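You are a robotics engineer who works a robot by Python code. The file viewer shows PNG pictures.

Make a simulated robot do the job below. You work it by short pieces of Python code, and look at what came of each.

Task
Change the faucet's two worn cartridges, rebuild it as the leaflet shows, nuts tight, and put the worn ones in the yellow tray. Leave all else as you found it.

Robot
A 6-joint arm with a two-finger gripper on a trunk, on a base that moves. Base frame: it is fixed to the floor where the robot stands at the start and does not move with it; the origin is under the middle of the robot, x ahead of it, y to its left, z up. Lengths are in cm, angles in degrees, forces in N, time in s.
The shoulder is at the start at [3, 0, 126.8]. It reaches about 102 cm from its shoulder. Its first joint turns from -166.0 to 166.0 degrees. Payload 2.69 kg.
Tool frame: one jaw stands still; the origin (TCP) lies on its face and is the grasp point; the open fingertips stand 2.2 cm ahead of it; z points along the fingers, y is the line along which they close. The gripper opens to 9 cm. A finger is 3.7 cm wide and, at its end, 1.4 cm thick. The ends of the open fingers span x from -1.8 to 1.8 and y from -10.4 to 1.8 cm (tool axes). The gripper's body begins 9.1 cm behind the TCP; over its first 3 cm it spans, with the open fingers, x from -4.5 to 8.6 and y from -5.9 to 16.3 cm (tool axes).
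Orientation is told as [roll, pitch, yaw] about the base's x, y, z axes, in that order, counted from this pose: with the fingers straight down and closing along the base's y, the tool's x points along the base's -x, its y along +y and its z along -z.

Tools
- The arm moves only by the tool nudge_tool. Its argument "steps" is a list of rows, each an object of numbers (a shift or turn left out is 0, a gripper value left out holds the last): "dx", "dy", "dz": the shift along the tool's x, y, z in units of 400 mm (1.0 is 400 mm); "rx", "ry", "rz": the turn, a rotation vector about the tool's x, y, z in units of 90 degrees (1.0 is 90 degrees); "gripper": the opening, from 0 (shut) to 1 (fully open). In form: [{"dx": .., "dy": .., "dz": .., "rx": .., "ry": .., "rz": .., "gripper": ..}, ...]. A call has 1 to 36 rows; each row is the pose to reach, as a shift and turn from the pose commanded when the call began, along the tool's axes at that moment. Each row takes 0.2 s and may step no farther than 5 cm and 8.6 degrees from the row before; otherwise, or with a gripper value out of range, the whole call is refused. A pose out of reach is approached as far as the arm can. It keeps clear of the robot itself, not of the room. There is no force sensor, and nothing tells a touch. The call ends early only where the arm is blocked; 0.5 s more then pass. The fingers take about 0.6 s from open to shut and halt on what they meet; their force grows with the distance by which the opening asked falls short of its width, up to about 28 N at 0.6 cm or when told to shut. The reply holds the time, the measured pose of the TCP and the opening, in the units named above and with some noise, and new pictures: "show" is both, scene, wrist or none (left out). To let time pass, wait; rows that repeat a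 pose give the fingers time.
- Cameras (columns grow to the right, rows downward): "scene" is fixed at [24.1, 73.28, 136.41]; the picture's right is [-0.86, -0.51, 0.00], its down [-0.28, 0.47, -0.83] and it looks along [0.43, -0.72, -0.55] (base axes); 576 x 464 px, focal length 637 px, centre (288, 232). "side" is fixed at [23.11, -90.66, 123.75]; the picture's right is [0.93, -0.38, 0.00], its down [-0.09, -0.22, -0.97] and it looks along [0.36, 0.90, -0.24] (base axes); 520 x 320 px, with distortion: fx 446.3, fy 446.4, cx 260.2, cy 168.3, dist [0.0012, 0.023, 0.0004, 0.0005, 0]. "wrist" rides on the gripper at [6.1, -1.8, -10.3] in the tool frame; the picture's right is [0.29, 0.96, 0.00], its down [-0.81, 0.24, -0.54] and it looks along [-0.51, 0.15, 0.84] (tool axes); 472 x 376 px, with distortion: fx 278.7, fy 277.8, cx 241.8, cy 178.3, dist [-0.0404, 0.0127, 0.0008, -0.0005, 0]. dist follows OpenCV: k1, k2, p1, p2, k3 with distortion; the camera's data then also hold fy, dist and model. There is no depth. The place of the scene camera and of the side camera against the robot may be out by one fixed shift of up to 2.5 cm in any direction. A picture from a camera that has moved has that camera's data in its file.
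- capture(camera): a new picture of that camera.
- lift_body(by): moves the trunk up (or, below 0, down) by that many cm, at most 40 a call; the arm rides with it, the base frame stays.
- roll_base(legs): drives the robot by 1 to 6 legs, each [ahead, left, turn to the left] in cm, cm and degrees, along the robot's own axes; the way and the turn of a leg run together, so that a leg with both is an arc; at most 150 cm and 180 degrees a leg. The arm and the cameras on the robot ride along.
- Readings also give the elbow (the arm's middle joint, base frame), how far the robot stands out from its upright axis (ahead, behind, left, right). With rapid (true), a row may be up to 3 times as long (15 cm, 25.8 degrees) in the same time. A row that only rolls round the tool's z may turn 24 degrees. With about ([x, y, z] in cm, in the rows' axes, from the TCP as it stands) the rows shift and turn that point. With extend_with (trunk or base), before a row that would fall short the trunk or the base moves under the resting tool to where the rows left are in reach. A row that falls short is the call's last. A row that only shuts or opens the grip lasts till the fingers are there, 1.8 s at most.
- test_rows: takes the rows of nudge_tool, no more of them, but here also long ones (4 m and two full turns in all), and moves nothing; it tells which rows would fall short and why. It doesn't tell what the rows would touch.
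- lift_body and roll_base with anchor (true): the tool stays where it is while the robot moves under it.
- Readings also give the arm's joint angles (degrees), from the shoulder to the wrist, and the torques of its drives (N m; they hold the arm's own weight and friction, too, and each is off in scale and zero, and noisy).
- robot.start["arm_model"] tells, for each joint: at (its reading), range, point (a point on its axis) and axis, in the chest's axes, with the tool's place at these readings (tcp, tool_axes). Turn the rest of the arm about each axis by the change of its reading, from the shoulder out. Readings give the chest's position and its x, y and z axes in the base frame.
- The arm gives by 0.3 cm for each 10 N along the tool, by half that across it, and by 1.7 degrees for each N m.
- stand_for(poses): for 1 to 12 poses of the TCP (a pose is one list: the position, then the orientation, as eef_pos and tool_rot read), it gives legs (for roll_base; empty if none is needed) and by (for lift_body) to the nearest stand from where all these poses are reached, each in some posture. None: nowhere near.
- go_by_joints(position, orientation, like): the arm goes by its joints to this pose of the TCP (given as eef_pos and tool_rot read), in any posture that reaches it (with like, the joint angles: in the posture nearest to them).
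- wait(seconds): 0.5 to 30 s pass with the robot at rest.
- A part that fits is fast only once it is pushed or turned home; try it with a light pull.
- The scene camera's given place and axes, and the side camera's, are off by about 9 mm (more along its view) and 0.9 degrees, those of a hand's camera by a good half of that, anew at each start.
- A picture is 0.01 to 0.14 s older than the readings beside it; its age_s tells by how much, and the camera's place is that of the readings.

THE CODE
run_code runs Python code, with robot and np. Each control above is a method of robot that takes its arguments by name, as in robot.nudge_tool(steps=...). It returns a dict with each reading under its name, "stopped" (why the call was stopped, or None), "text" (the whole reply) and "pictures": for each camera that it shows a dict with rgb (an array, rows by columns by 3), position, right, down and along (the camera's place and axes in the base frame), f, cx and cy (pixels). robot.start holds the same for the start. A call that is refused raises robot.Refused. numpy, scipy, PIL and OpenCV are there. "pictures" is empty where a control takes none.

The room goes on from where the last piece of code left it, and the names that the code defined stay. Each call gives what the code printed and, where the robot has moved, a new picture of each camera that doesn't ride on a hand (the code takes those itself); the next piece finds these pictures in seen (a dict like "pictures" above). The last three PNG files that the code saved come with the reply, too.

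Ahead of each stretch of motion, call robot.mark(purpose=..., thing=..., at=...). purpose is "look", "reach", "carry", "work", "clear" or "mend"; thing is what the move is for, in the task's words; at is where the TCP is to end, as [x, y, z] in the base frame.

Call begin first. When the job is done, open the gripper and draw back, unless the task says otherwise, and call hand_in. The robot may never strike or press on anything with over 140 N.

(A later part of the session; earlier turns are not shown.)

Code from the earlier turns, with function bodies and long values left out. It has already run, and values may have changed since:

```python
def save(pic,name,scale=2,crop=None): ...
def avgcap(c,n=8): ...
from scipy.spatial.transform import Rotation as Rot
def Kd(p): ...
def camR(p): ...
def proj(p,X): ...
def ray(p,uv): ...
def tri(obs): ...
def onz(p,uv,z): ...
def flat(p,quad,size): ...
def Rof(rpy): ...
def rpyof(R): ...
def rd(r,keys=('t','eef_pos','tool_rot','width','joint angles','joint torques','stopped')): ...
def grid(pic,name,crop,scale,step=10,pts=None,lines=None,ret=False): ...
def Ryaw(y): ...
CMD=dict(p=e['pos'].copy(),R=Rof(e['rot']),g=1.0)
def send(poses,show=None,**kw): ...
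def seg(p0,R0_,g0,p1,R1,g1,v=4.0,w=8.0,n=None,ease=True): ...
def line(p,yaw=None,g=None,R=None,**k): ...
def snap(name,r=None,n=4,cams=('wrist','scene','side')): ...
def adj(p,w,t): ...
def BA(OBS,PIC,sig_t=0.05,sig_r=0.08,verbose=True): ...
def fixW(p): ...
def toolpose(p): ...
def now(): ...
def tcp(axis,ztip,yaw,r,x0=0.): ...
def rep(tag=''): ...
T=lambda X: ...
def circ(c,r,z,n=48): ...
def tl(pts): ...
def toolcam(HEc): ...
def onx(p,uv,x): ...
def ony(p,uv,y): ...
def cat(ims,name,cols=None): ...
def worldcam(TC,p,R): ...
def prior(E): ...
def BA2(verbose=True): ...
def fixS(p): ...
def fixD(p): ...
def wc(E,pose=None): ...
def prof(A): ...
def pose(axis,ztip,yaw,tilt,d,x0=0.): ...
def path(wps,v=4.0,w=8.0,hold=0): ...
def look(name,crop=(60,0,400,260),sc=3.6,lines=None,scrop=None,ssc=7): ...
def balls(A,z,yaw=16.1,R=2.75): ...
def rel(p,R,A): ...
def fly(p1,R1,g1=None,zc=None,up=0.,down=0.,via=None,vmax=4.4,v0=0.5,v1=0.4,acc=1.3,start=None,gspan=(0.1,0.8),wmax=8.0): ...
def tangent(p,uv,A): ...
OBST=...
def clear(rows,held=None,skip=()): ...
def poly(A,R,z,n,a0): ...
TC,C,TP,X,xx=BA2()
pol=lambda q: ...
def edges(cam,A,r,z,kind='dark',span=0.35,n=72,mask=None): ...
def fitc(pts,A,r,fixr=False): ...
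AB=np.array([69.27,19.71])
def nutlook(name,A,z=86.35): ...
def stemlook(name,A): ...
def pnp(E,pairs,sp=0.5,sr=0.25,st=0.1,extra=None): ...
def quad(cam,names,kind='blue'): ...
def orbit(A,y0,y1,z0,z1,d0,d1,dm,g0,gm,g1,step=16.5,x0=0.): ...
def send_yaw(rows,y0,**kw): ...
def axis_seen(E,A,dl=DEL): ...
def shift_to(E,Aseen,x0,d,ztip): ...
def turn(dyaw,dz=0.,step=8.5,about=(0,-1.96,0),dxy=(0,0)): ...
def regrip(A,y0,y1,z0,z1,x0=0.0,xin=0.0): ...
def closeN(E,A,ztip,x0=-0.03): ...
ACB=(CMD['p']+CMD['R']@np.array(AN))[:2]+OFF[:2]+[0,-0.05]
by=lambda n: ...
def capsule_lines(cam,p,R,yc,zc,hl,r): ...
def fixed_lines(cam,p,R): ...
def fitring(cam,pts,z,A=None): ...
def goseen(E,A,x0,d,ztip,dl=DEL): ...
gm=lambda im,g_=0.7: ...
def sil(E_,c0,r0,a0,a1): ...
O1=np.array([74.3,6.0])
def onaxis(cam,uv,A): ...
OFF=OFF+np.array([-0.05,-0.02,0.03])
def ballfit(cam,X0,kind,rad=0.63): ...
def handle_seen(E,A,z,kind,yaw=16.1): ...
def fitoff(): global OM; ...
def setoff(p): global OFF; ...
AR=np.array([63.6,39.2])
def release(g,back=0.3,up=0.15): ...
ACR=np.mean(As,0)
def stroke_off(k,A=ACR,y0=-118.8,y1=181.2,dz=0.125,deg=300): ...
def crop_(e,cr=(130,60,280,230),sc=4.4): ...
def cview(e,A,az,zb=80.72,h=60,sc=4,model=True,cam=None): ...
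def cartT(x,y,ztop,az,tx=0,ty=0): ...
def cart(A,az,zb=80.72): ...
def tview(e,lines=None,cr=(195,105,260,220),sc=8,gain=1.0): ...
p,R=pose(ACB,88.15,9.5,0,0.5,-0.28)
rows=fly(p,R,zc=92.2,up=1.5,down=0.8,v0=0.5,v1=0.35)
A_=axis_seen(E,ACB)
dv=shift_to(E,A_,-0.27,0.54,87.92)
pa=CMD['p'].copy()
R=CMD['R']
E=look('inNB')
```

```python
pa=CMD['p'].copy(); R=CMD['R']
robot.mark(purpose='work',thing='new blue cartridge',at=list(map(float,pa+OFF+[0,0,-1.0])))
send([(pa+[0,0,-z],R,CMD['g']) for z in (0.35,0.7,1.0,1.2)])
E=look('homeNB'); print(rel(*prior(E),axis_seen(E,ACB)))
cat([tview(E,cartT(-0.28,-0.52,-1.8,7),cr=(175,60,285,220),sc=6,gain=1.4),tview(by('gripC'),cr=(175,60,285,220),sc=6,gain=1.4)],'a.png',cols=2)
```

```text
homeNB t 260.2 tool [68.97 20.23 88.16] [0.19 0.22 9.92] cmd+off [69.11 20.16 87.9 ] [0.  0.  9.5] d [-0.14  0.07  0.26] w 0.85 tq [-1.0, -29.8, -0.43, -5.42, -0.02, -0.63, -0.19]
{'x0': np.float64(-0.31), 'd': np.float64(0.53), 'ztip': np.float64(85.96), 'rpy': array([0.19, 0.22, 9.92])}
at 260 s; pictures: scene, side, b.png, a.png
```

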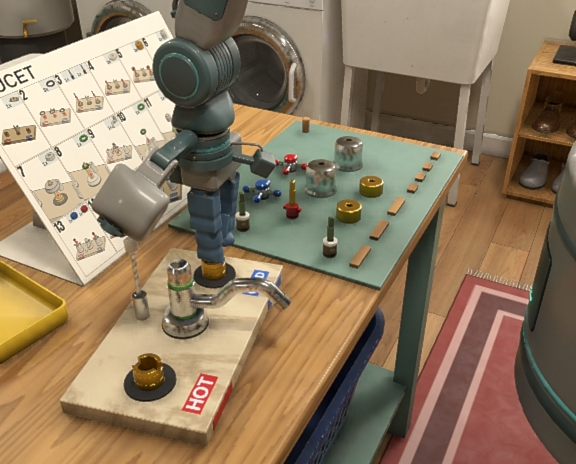

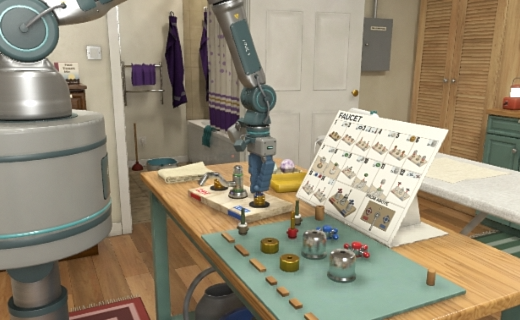

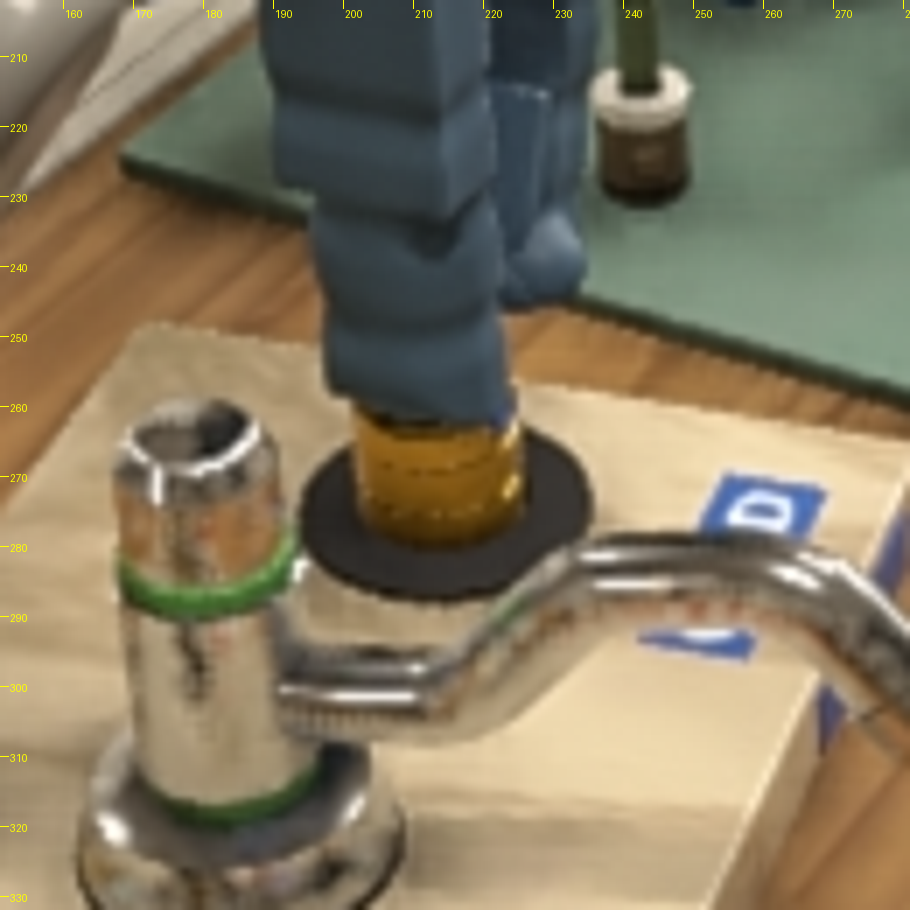

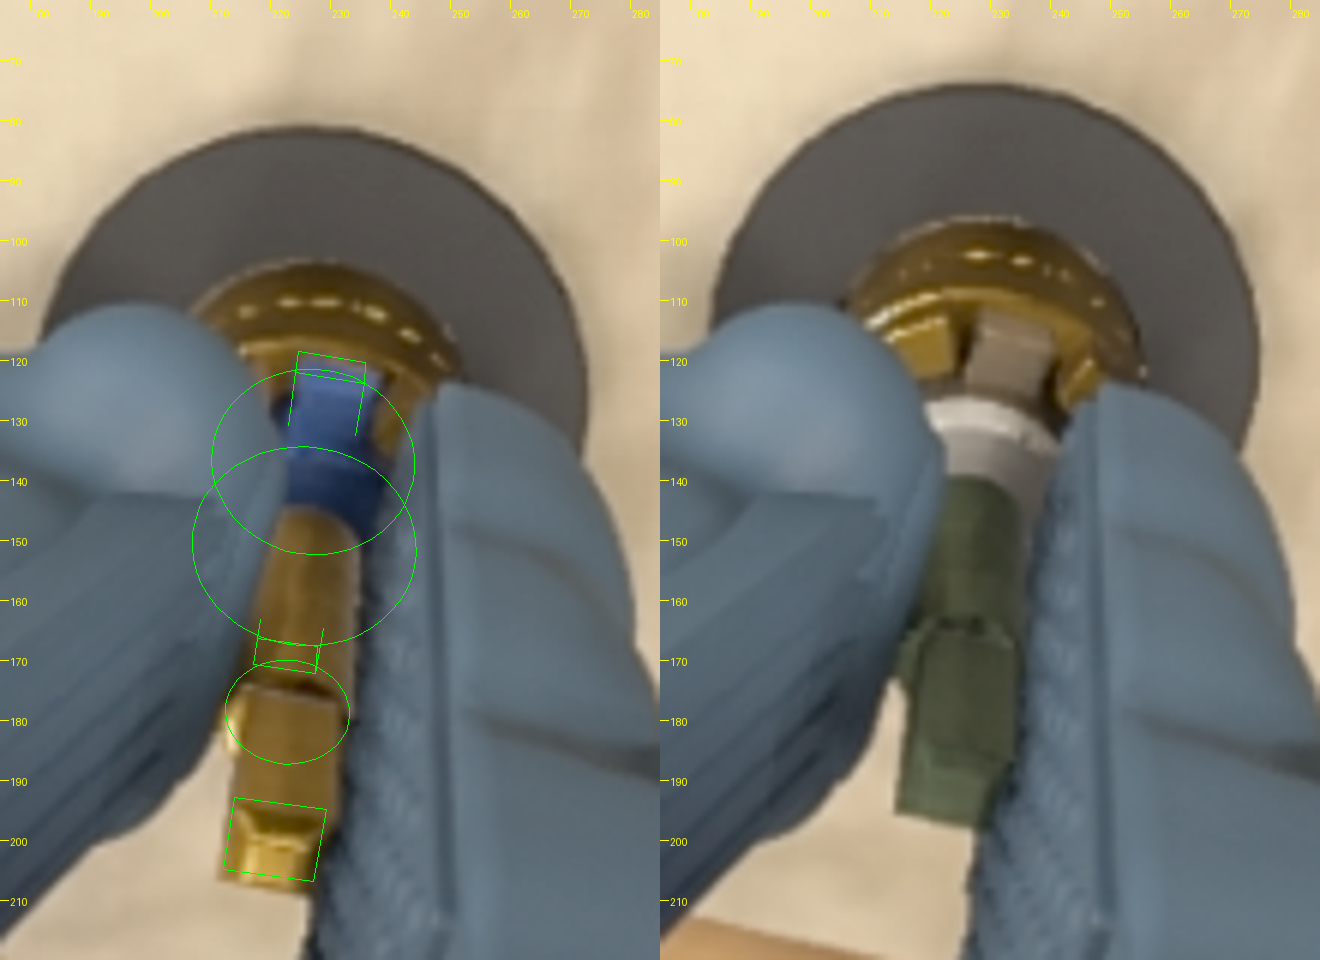

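```python
def letgo(g,back=0.45,up=0.35,gs=(0.75,1.1)):
    pa,Ra=CMD['p'].copy(),CMD['R'].copy(); y=Ra[:,1].copy(); y[2]=0
    return [(pa+[0,0,up*0.5],Ra,gs[0]/9),(pa+[0,0,up*0.6],Ra,gs[1]/9),(pa+y*back*0.35+[0,0,up*0.7],Ra,(gs[1]+g)/18),(pa+y*back+[0,0,up],Ra,g/9)]
rows=letgo(2.0,up=0.45)
OBST['stemC']=(ACB[0],ACB[1],0.5,90.0)
NR=np.array([69.37,-1.24]); setoff(NR); p,R=pose(NR,83.3,8,0,0.98,0.0)
rows+=fly(p,R,g1=2.0,zc=93.6,up=4.2,down=4.6,start=rows[-1],v0=0.5,v1=0.35)
g=clear(rows,skip=('valveC','stemC','nr'))
if g>0.8:
    robot.mark(purpose='clear',thing='new blue cartridge',at=list(map(float,rows[7][0]+OFF)))
    send(rows[:4])
    robot.mark(purpose='reach',thing='new red cartridge',at=list(map(float,p)))
    send(rows[4:])
    E=look('preNRed',crop=(130,40,310,230),sc=5,lines=cart(NR,8)+cart(AB,16.5,83.5)); print(rel(*prior(E),NR))
    s=fixS(avgcap('scene',12)); cat([cview(E,AB,16.5,83.5,h=35,sc=9,cam=s,model=m) for m in (False,True)],'b.png',cols=2)
```

```text
rows 18 gaps {'H1': 1.9, 'B1': 2.3, 'O1': 2.9}
preNRed t 265.3 tool [69.2  -0.27 85.47] [ 0.08 -0.    7.88] cmd+off [69.23 -0.27 85.5 ] [0. 0. 8.] d [-0.03 -0.   -0.03] w 1.96 tq [-0.51, -35.23, -0.49, -5.37, -0.06, -0.36, -0.13]
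{'x0': np.float64(-0.03), 'd': np.float64(0.99), 'ztip': np.float64(83.27), 'rpy': array([ 0.08, -0.  ,  7.88])}
at 265 s; pictures: scene, side, a.png, b.png
```

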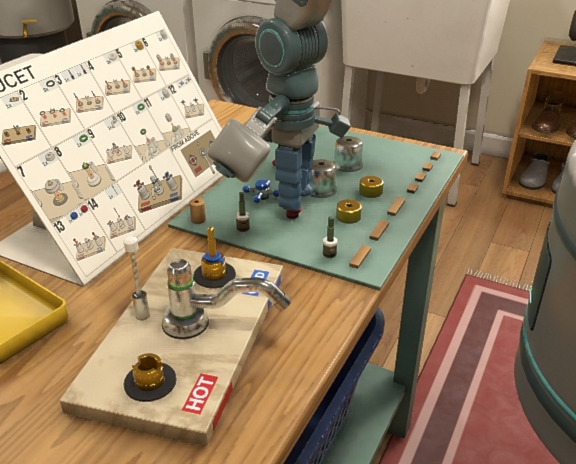

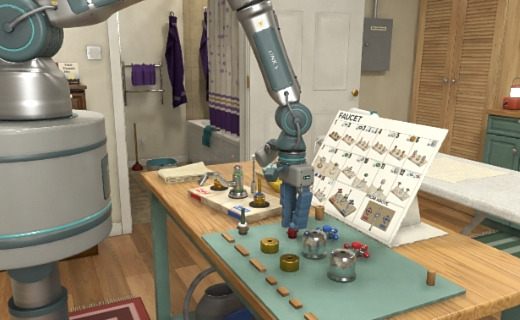

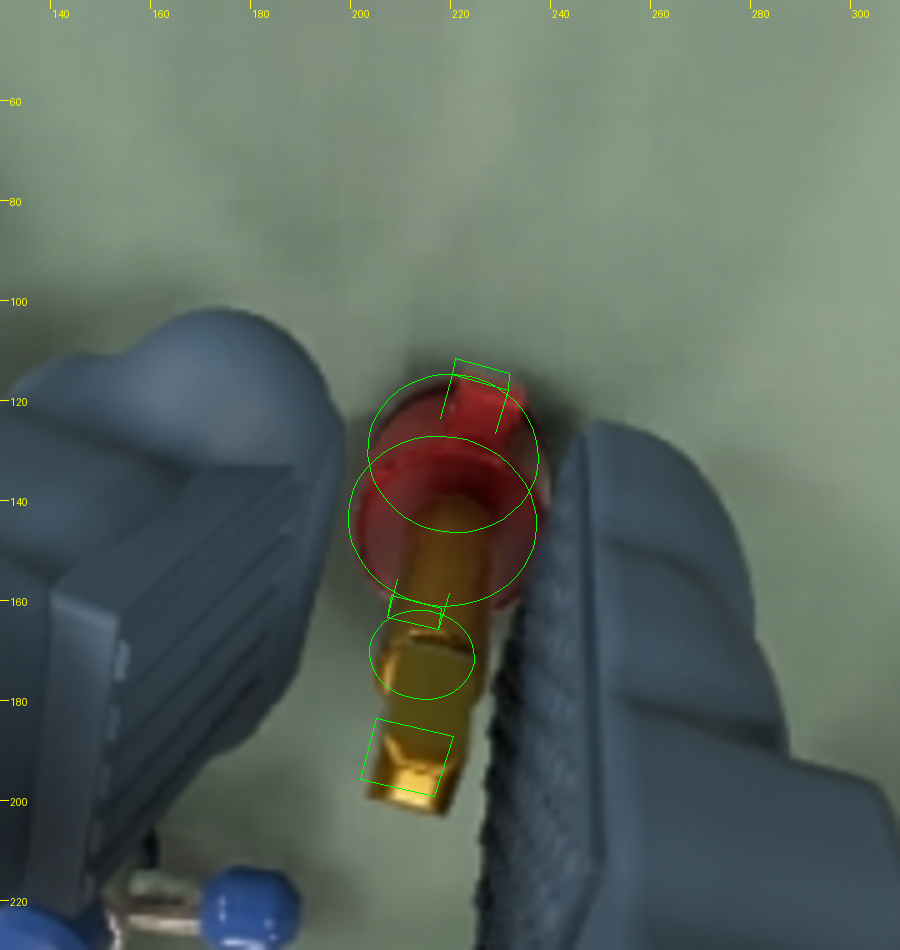

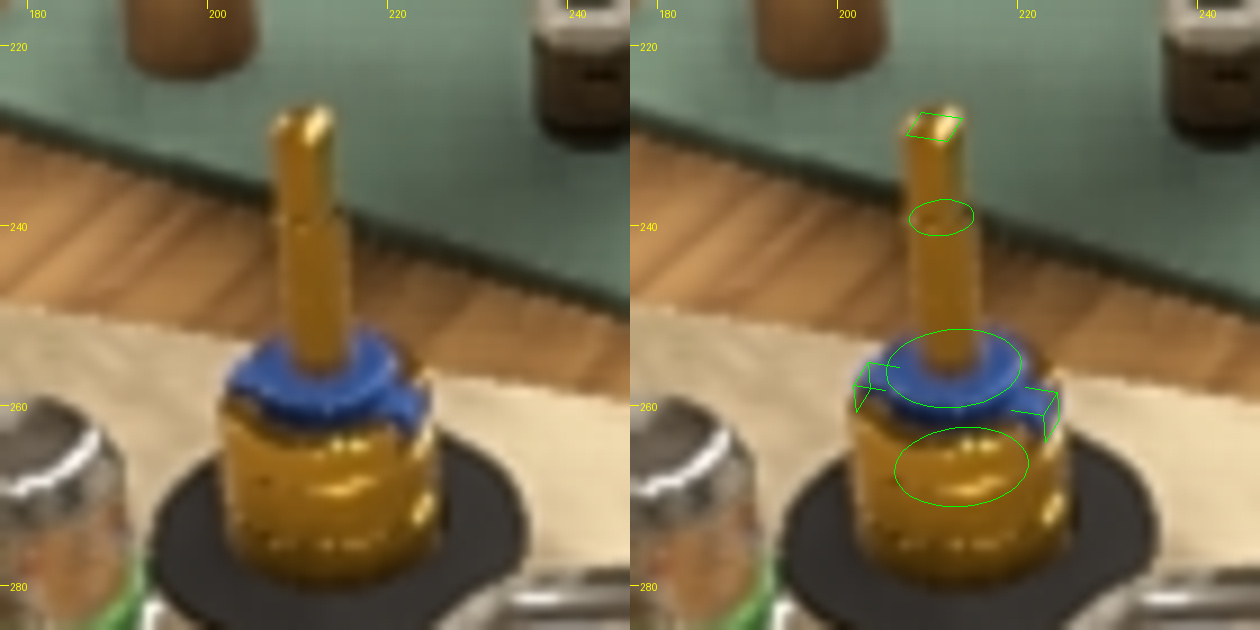

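```python
R=CMD['R']; pa=CMD['p'].copy(); dv=R@np.array([-0.1,-0.38,0.05]); p1=pa+dv; print(dv)
send([(pa+dv*0.6,R,1.7/9),(p1,R,1.4/9),(p1,R,1.05/9),(p1,R,0.4/9),(p1,R,0.4/9)])
E=look('gripNRed',crop=(130,40,310,230),sc=5); print(rel(*prior(E),NR))
cat([tview(E,gain=1.6),tview(E,cartT(0,-0.52,-1.8,2),gain=1.6)],'a.png',cols=2)
```

```text
[ 0.15 -0.36 -0.05]
gripNRed t 267.0 tool [69.3  -0.57 85.49] [-0.11 -0.11  7.84] cmd+off [69.39 -0.63 85.45] [0. 0. 8.] d [-0.08  0.06  0.04] w 0.83 tq [-0.06, -35.55, -0.55, -6.19, 0.02, -0.31, -0.17]
{'x0': np.float64(0.03), 'd': np.float64(0.66), 'ztip': np.float64(83.29), 'rpy': array([-0.11, -0.11,  7.84])}
at 267 s; pictures: scene, side, b.png, a.png
```

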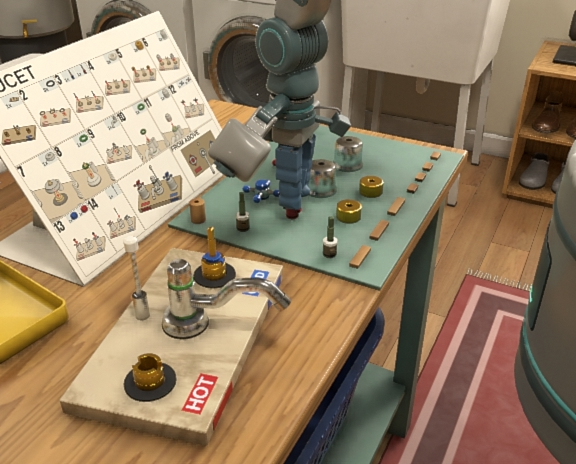

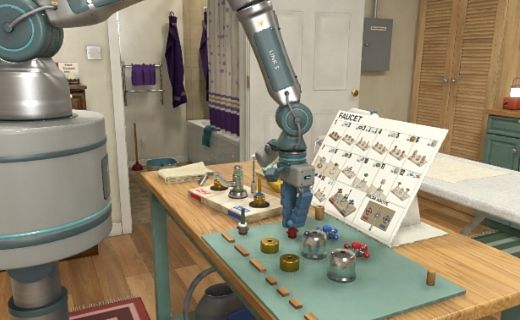

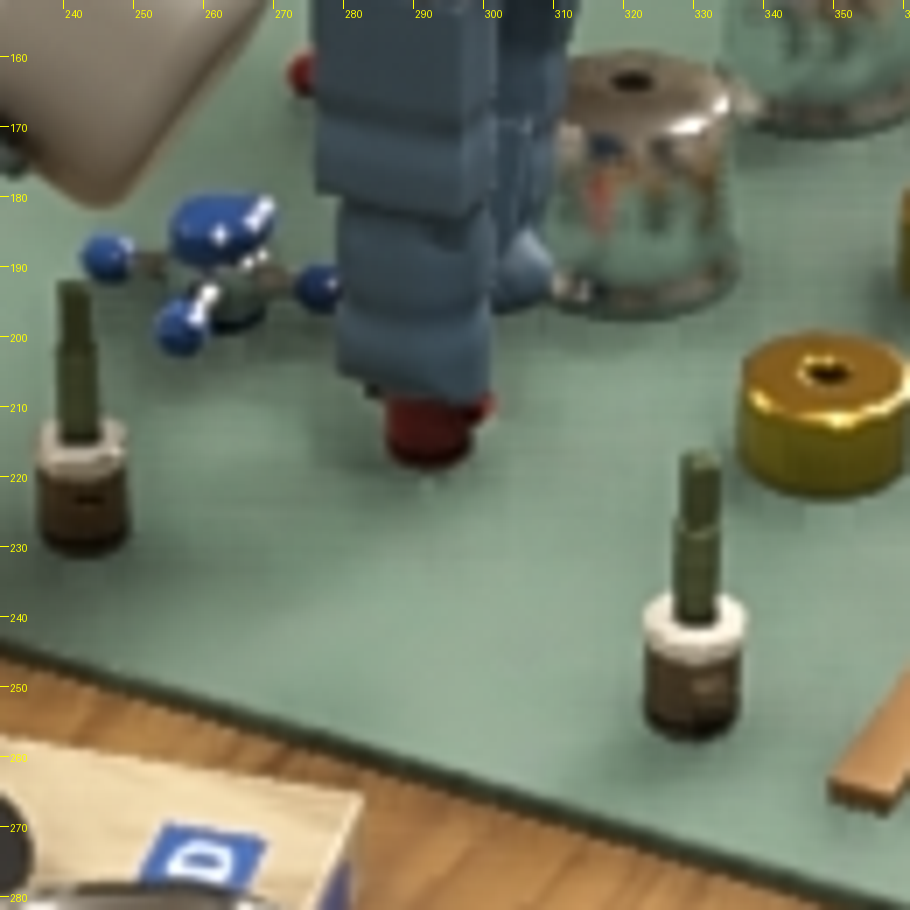

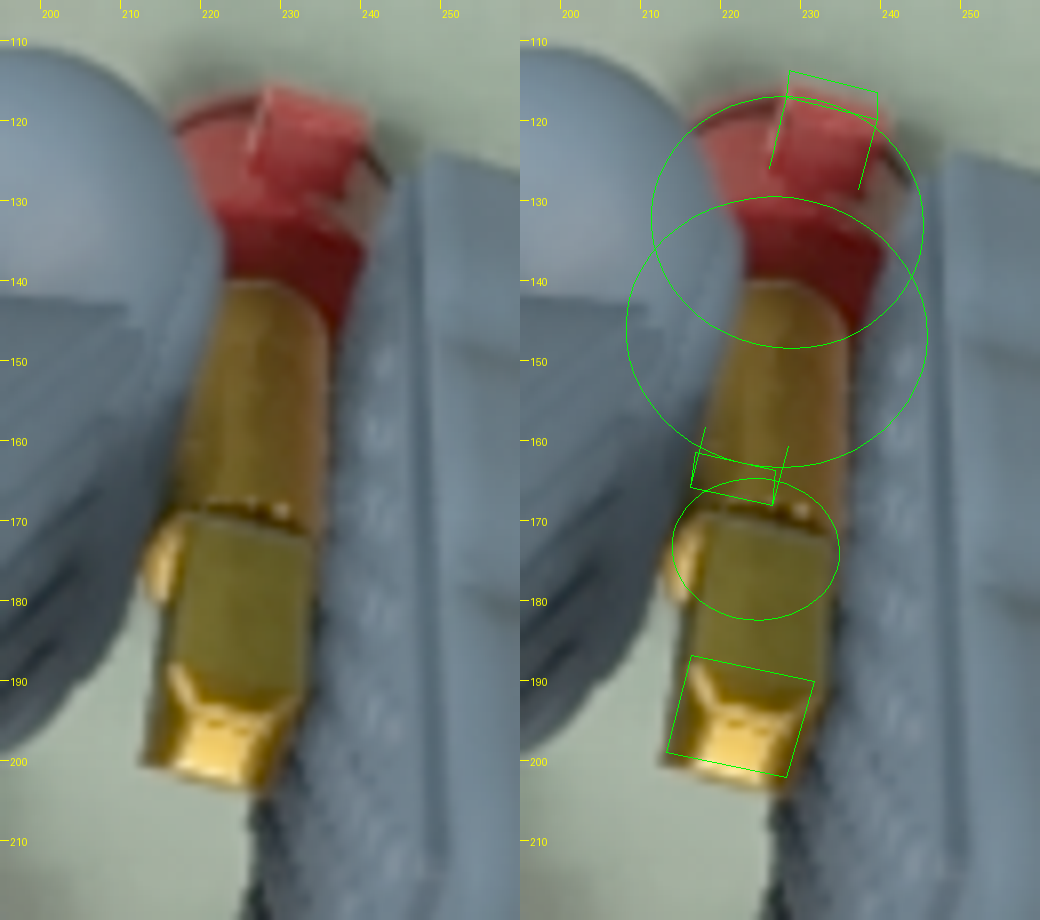

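```python
OBST.pop('nr')
setoff(ACR); p,R=pose(ACR,88.1,15.5,0,0.5,-0.04)
rows=fly(p,R,zc=98.4,up=2.5,down=2.0,v0=0.5,v1=0.35)
g=clear(rows,held=((0,-0.5,4.7),1.6),skip=('valveR',))
if g>1.0:
    robot.mark(purpose='carry',thing='new red cartridge',at=list(map(float,pose(ACR,85.95,15.5,0,0.5,-0.04)[0])))
    send(rows)
    E=look('aboveNR'); print(rel(*prior(E),axis_seen(E,ACR)))
    cat([tview(E,cr=(175,60,285,220),sc=6,gain=1.4),tview(E,cartT(-0.04,-0.52,-1.8,1),cr=(175,60,285,220),sc=6,gain=1.4)],'a.png',cols=2)
```

```text
rows 18 gaps {'col': 1.5, 'H1': 2.2, 'sp2': 2.4}
aboveNR t 271.5 tool [63.59 39.68 90.35] [-0.29  0.08 15.28] cmd+off [63.51 39.72 90.3 ] [ 0.   0.  15.5] d [ 0.07 -0.05  0.05] w 0.83 tq [-0.24, -34.48, -0.52, -5.85, 0.05, -0.39, -0.19]
{'x0': np.float64(-0.06), 'd': np.float64(0.54), 'ztip': np.float64(88.15), 'rpy': array([-0.29,  0.08, 15.28])}
at 272 s; pictures: scene, side, b.png, a.png
```

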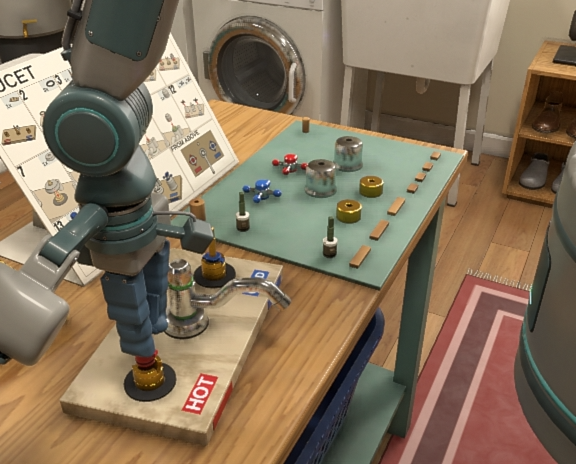

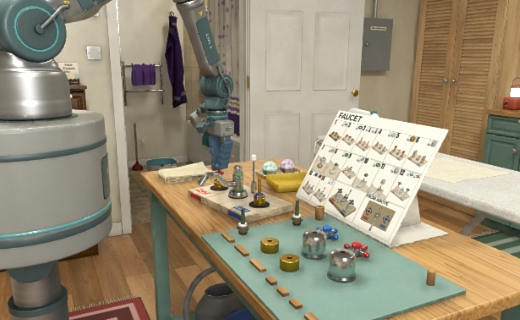

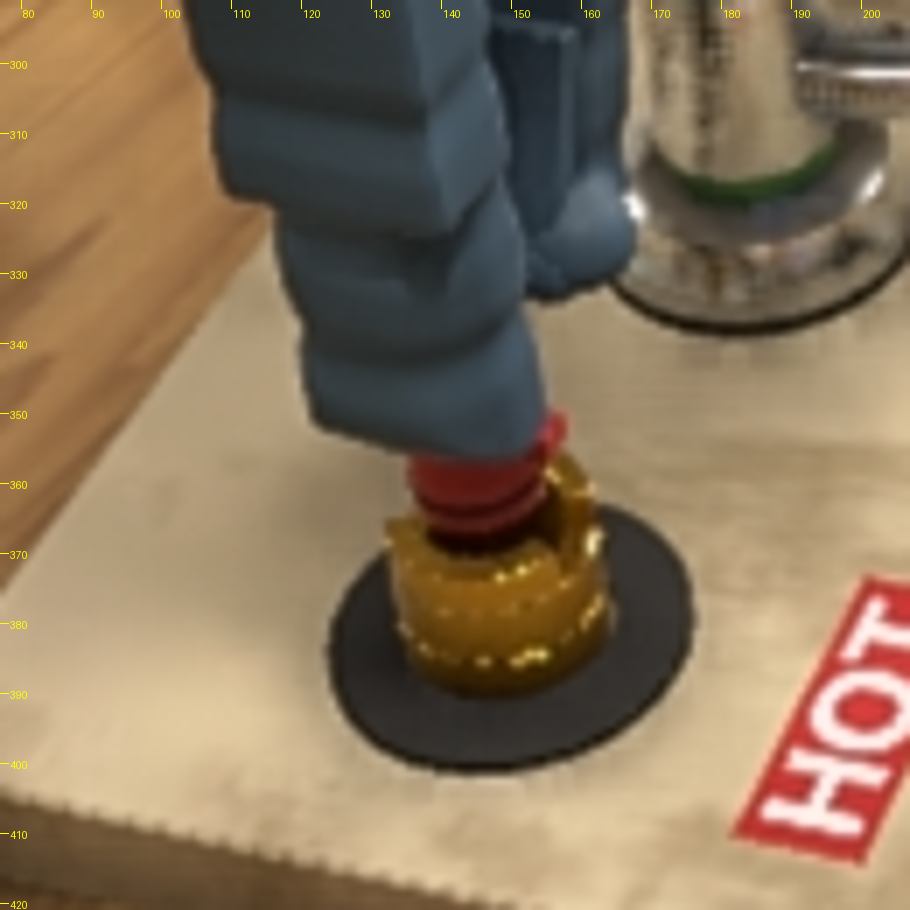

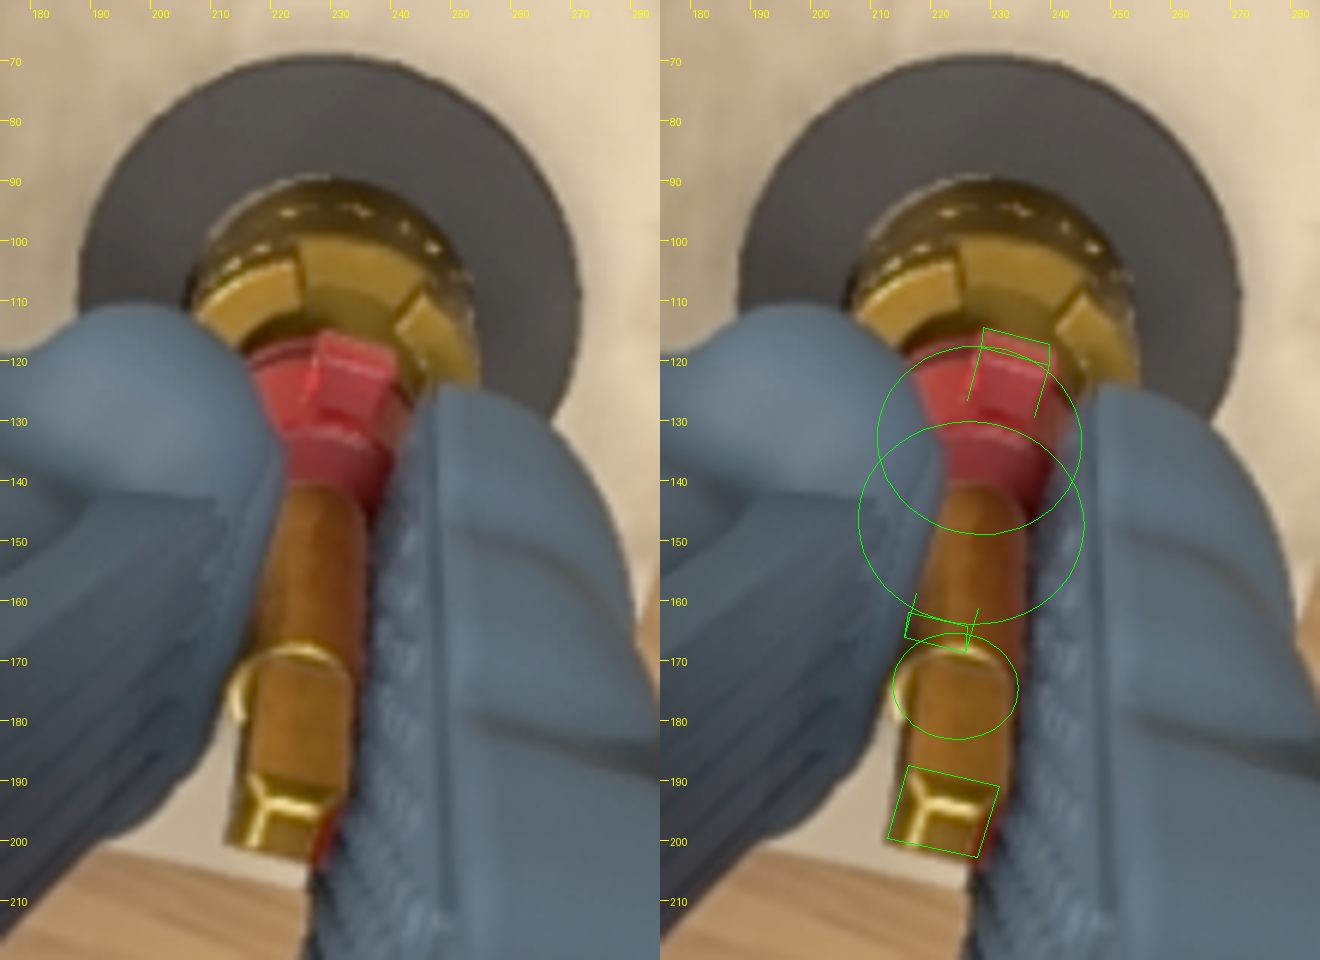

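```python
pa=CMD['p'].copy(); R=CMD['R']
send([(pa+[0,0,-z],R,CMD['g']) for z in (0.3,0.65,1.05,1.5,1.9,2.2,2.45)])
E=look('homeNR'); print(rel(*prior(E),axis_seen(E,ACR)))
cat([tview(E,cartT(-0.04,-0.52,-1.8,1),cr=(175,60,285,220),sc=6,gain=1.4),tview(by('gripCR'),cr=(175,60,285,220),sc=6,gain=1.4)],'a.png',cols=2)
```

```text
homeNR t 273.1 tool [63.5  39.74 88.21] [-0.28  0.03 15.33] cmd+off [63.51 39.72 87.85] [ 0.   0.  15.5] d [-0.01  0.02  0.36] w 0.83 tq [-1.08, -28.32, -0.25, -5.5, -0.05, -0.74, -0.2]
{'x0': np.float64(-0.08), 'd': np.float64(0.56), 'ztip': np.float64(86.01), 'rpy': array([-0.28,  0.03, 15.33])}
at 273 s; pictures: scene, side, b.png, a.png
```

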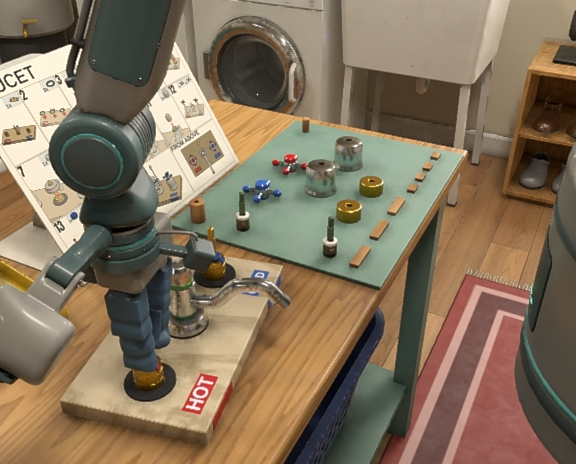

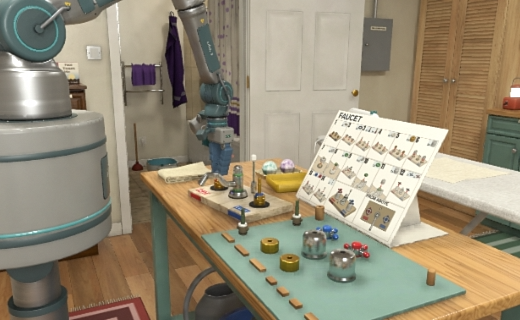

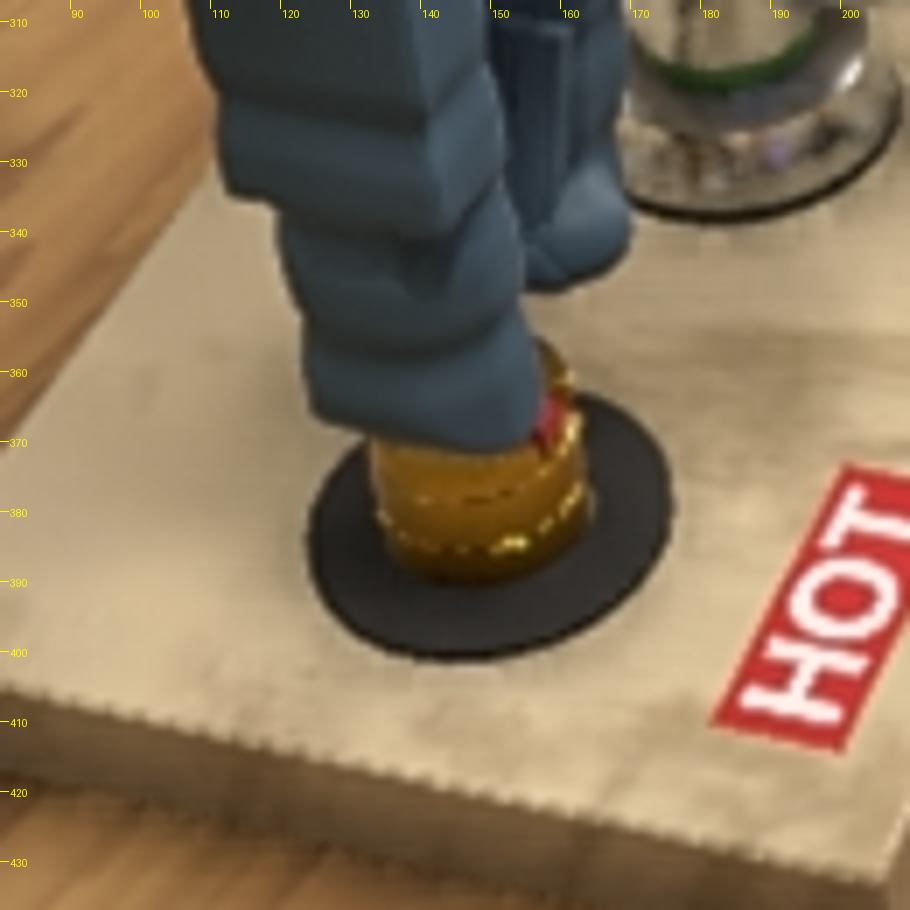

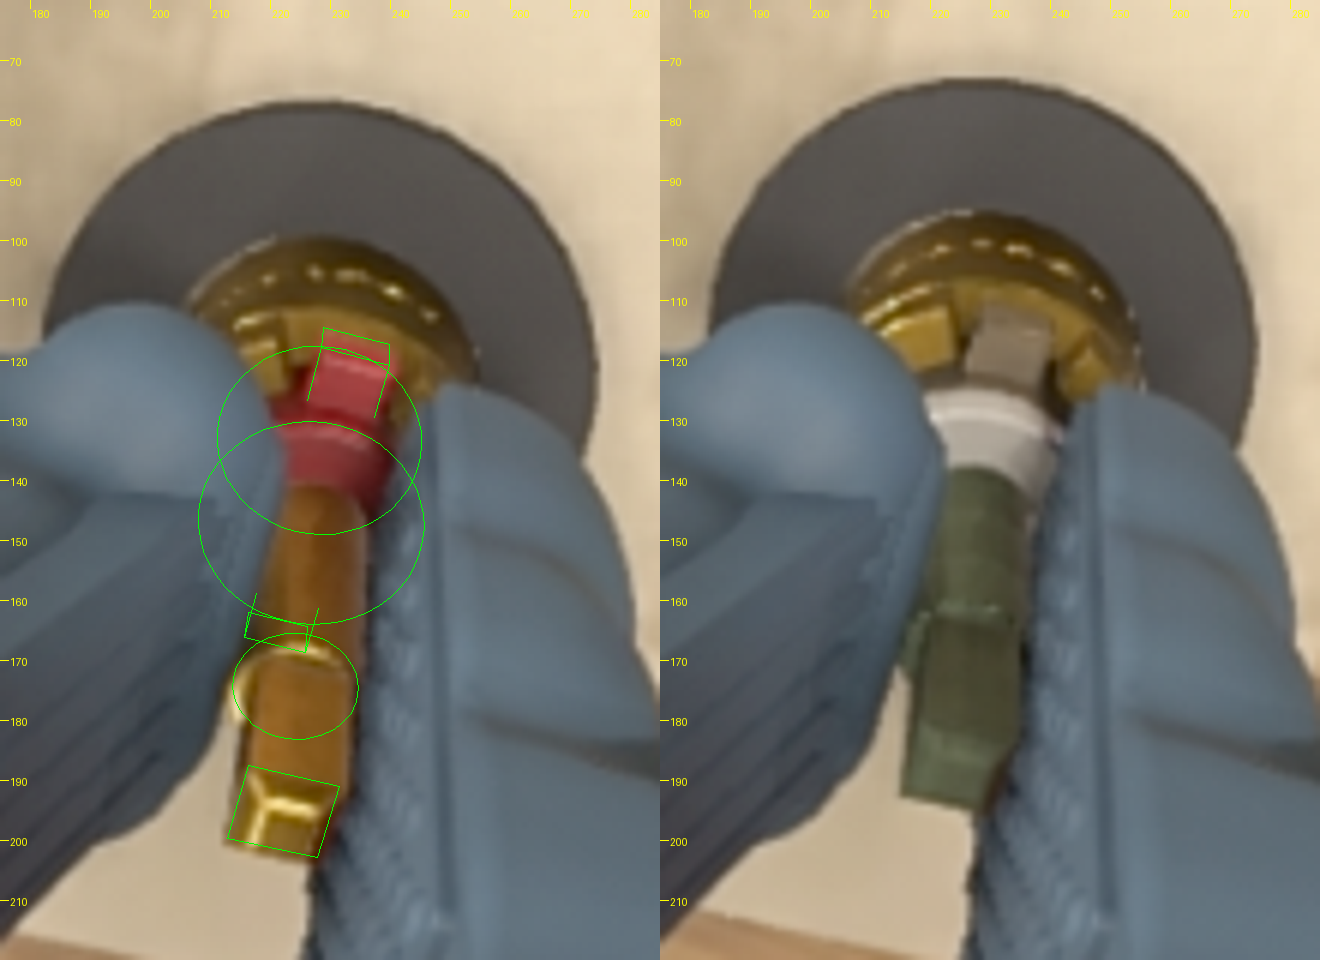

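```python
def worn(A,az,zb=80.72,rw=1.1,z0=2.13,z1=2.65): 
    return cart(A,az,zb)+[circ(A,rw,zb+z0),circ(A,rw,zb+z1)]
s=fixS(avgcap('scene',24))
O2=np.array([59.22,5.12])
cat([cview(E,A,az,h=28,sc=12,cam=s,model=False) for A,az in ((O1,-50),(O2,-45))]+[grid(s,None,(lambda c:(int(c[0])-28,int(c[1])-28,int(c[0])+28,int(c[1])+28))(proj(s,[A[0],A[1],83.72])[0]),12,10,lines=[proj(s,l) for l in worn(A,az)],ret=True) for A,az in ((O1,-50),(O2,-45))],'a.png',cols=2)
ims=[]
for nm in ('O2free','preNB','gripNB'):
    w=wc(by(nm)); c=proj(w,[O2[0],O2[1],83.5])[0]; cr=(int(c[0])-55,int(c[1])-50,int(c[0])+55,int(c[1])+70)
    ims.append(grid(w,None,cr,4.5,20,lines=[proj(w,l) for l in worn(O2,-45)],ret=True))
cat(ims,'b.png',cols=3)
print(O1,{k:np.round(X[k],1) for k in ('LL','LR','A','B','C','Dd','BR','FR')})
```

```text
[74.3  6. ] {'LL': array([85.1, 28.9, 80.5]), 'LR': array([ 88.4, -13.1,  80.4]), 'A': array([63.3, 15.1, 82.3]), 'B': array([61.7, 20.4, 82.3]), 'C': array([63.8, 21. , 82.4]), 'Dd': array([65.4, 15.7, 82.3]), 'BR': array([78.7, 17.5, 82.2]), 'FR': array([62.6, 12.7, 82.2])}
at 273 s; pictures: a.png, b.png
```

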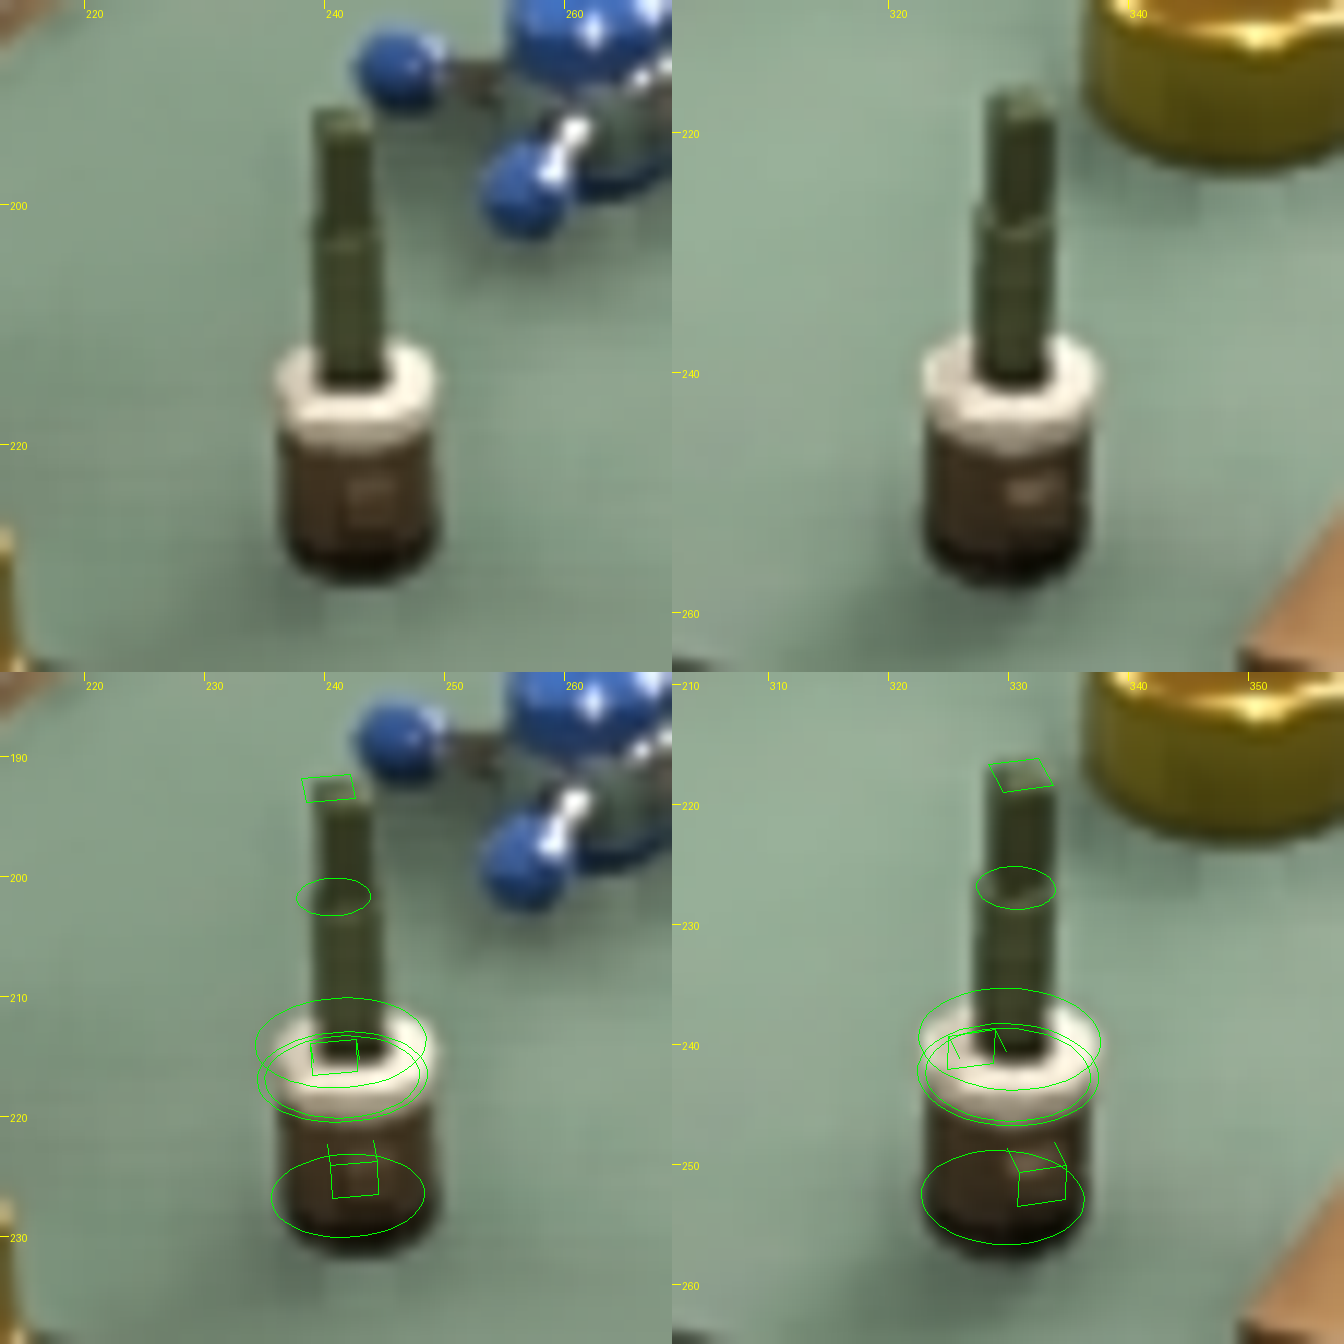

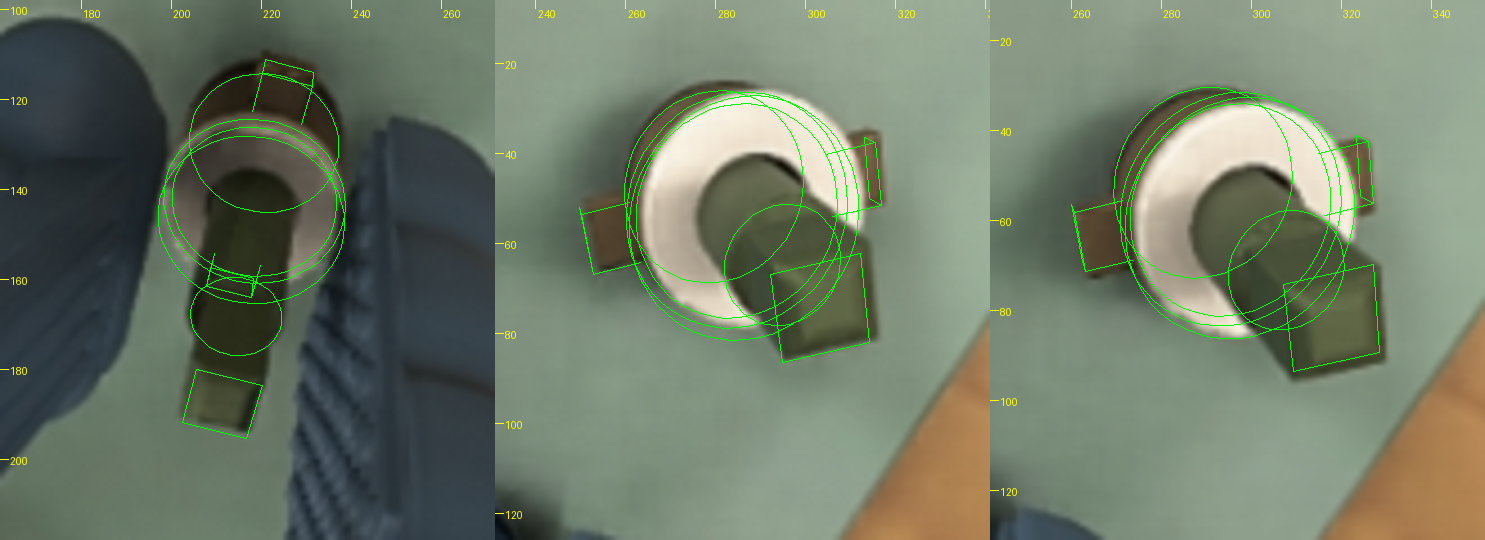

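```python
rows=letgo(2.0,up=0.5)
OBST['stemR']=(ACR[0],ACR[1],0.5,90.0)
setoff(O2); p,R=pose(O2,81.75,-45,1.5,1.52,0.0)
rows+=fly(p,R,g1=3.05,zc=96.6,up=4.2,down=6.2,start=rows[-1],v0=0.5,v1=0.3)
g=clear(rows,skip=('valveR','stemR','O2'))
if g>0.8:
    robot.mark(purpose='clear',thing='new red cartridge',at=list(map(float,rows[7][0]+OFF)))
    send(rows[:4])
    robot.mark(purpose='reach',thing='hot washer',at=list(map(float,p)))
    send(rows[4:])
    E=look('preW2',crop=(130,60,310,260),sc=5,lines=worn(O2,-45,rw=1.05)); print(rel(*prior(E),O2))
    s=fixS(avgcap('scene',24)); cat([cview(E,O2,0,h=35,sc=10,cam=s,model=False),cview(E,AR,16.5,83.5,h=35,sc=10,cam=s,model=True)],'b.png',cols=2)
```

```text
rows 23 gaps {'col': 2.6, 'sp2': 2.9, 'sp3': 2.9}
preW2 t 279.1 tool [60.04  6.2  83.85] [  1.52  -0.1  -44.88] cmd+off [60.25  6.15 83.95] [  1.5   0.  -45. ] d [-0.22  0.05 -0.1 ] w 3.04 tq [-0.94, -30.72, -0.18, -3.58, -0.08, -0.35, -0.16]
{'x0': np.float64(-0.18), 'd': np.float64(1.4), 'ztip': np.float64(81.65), 'rpy': array([  1.52,  -0.1 , -44.88])}
at 279 s; pictures: scene, side, a.png, b.png
```

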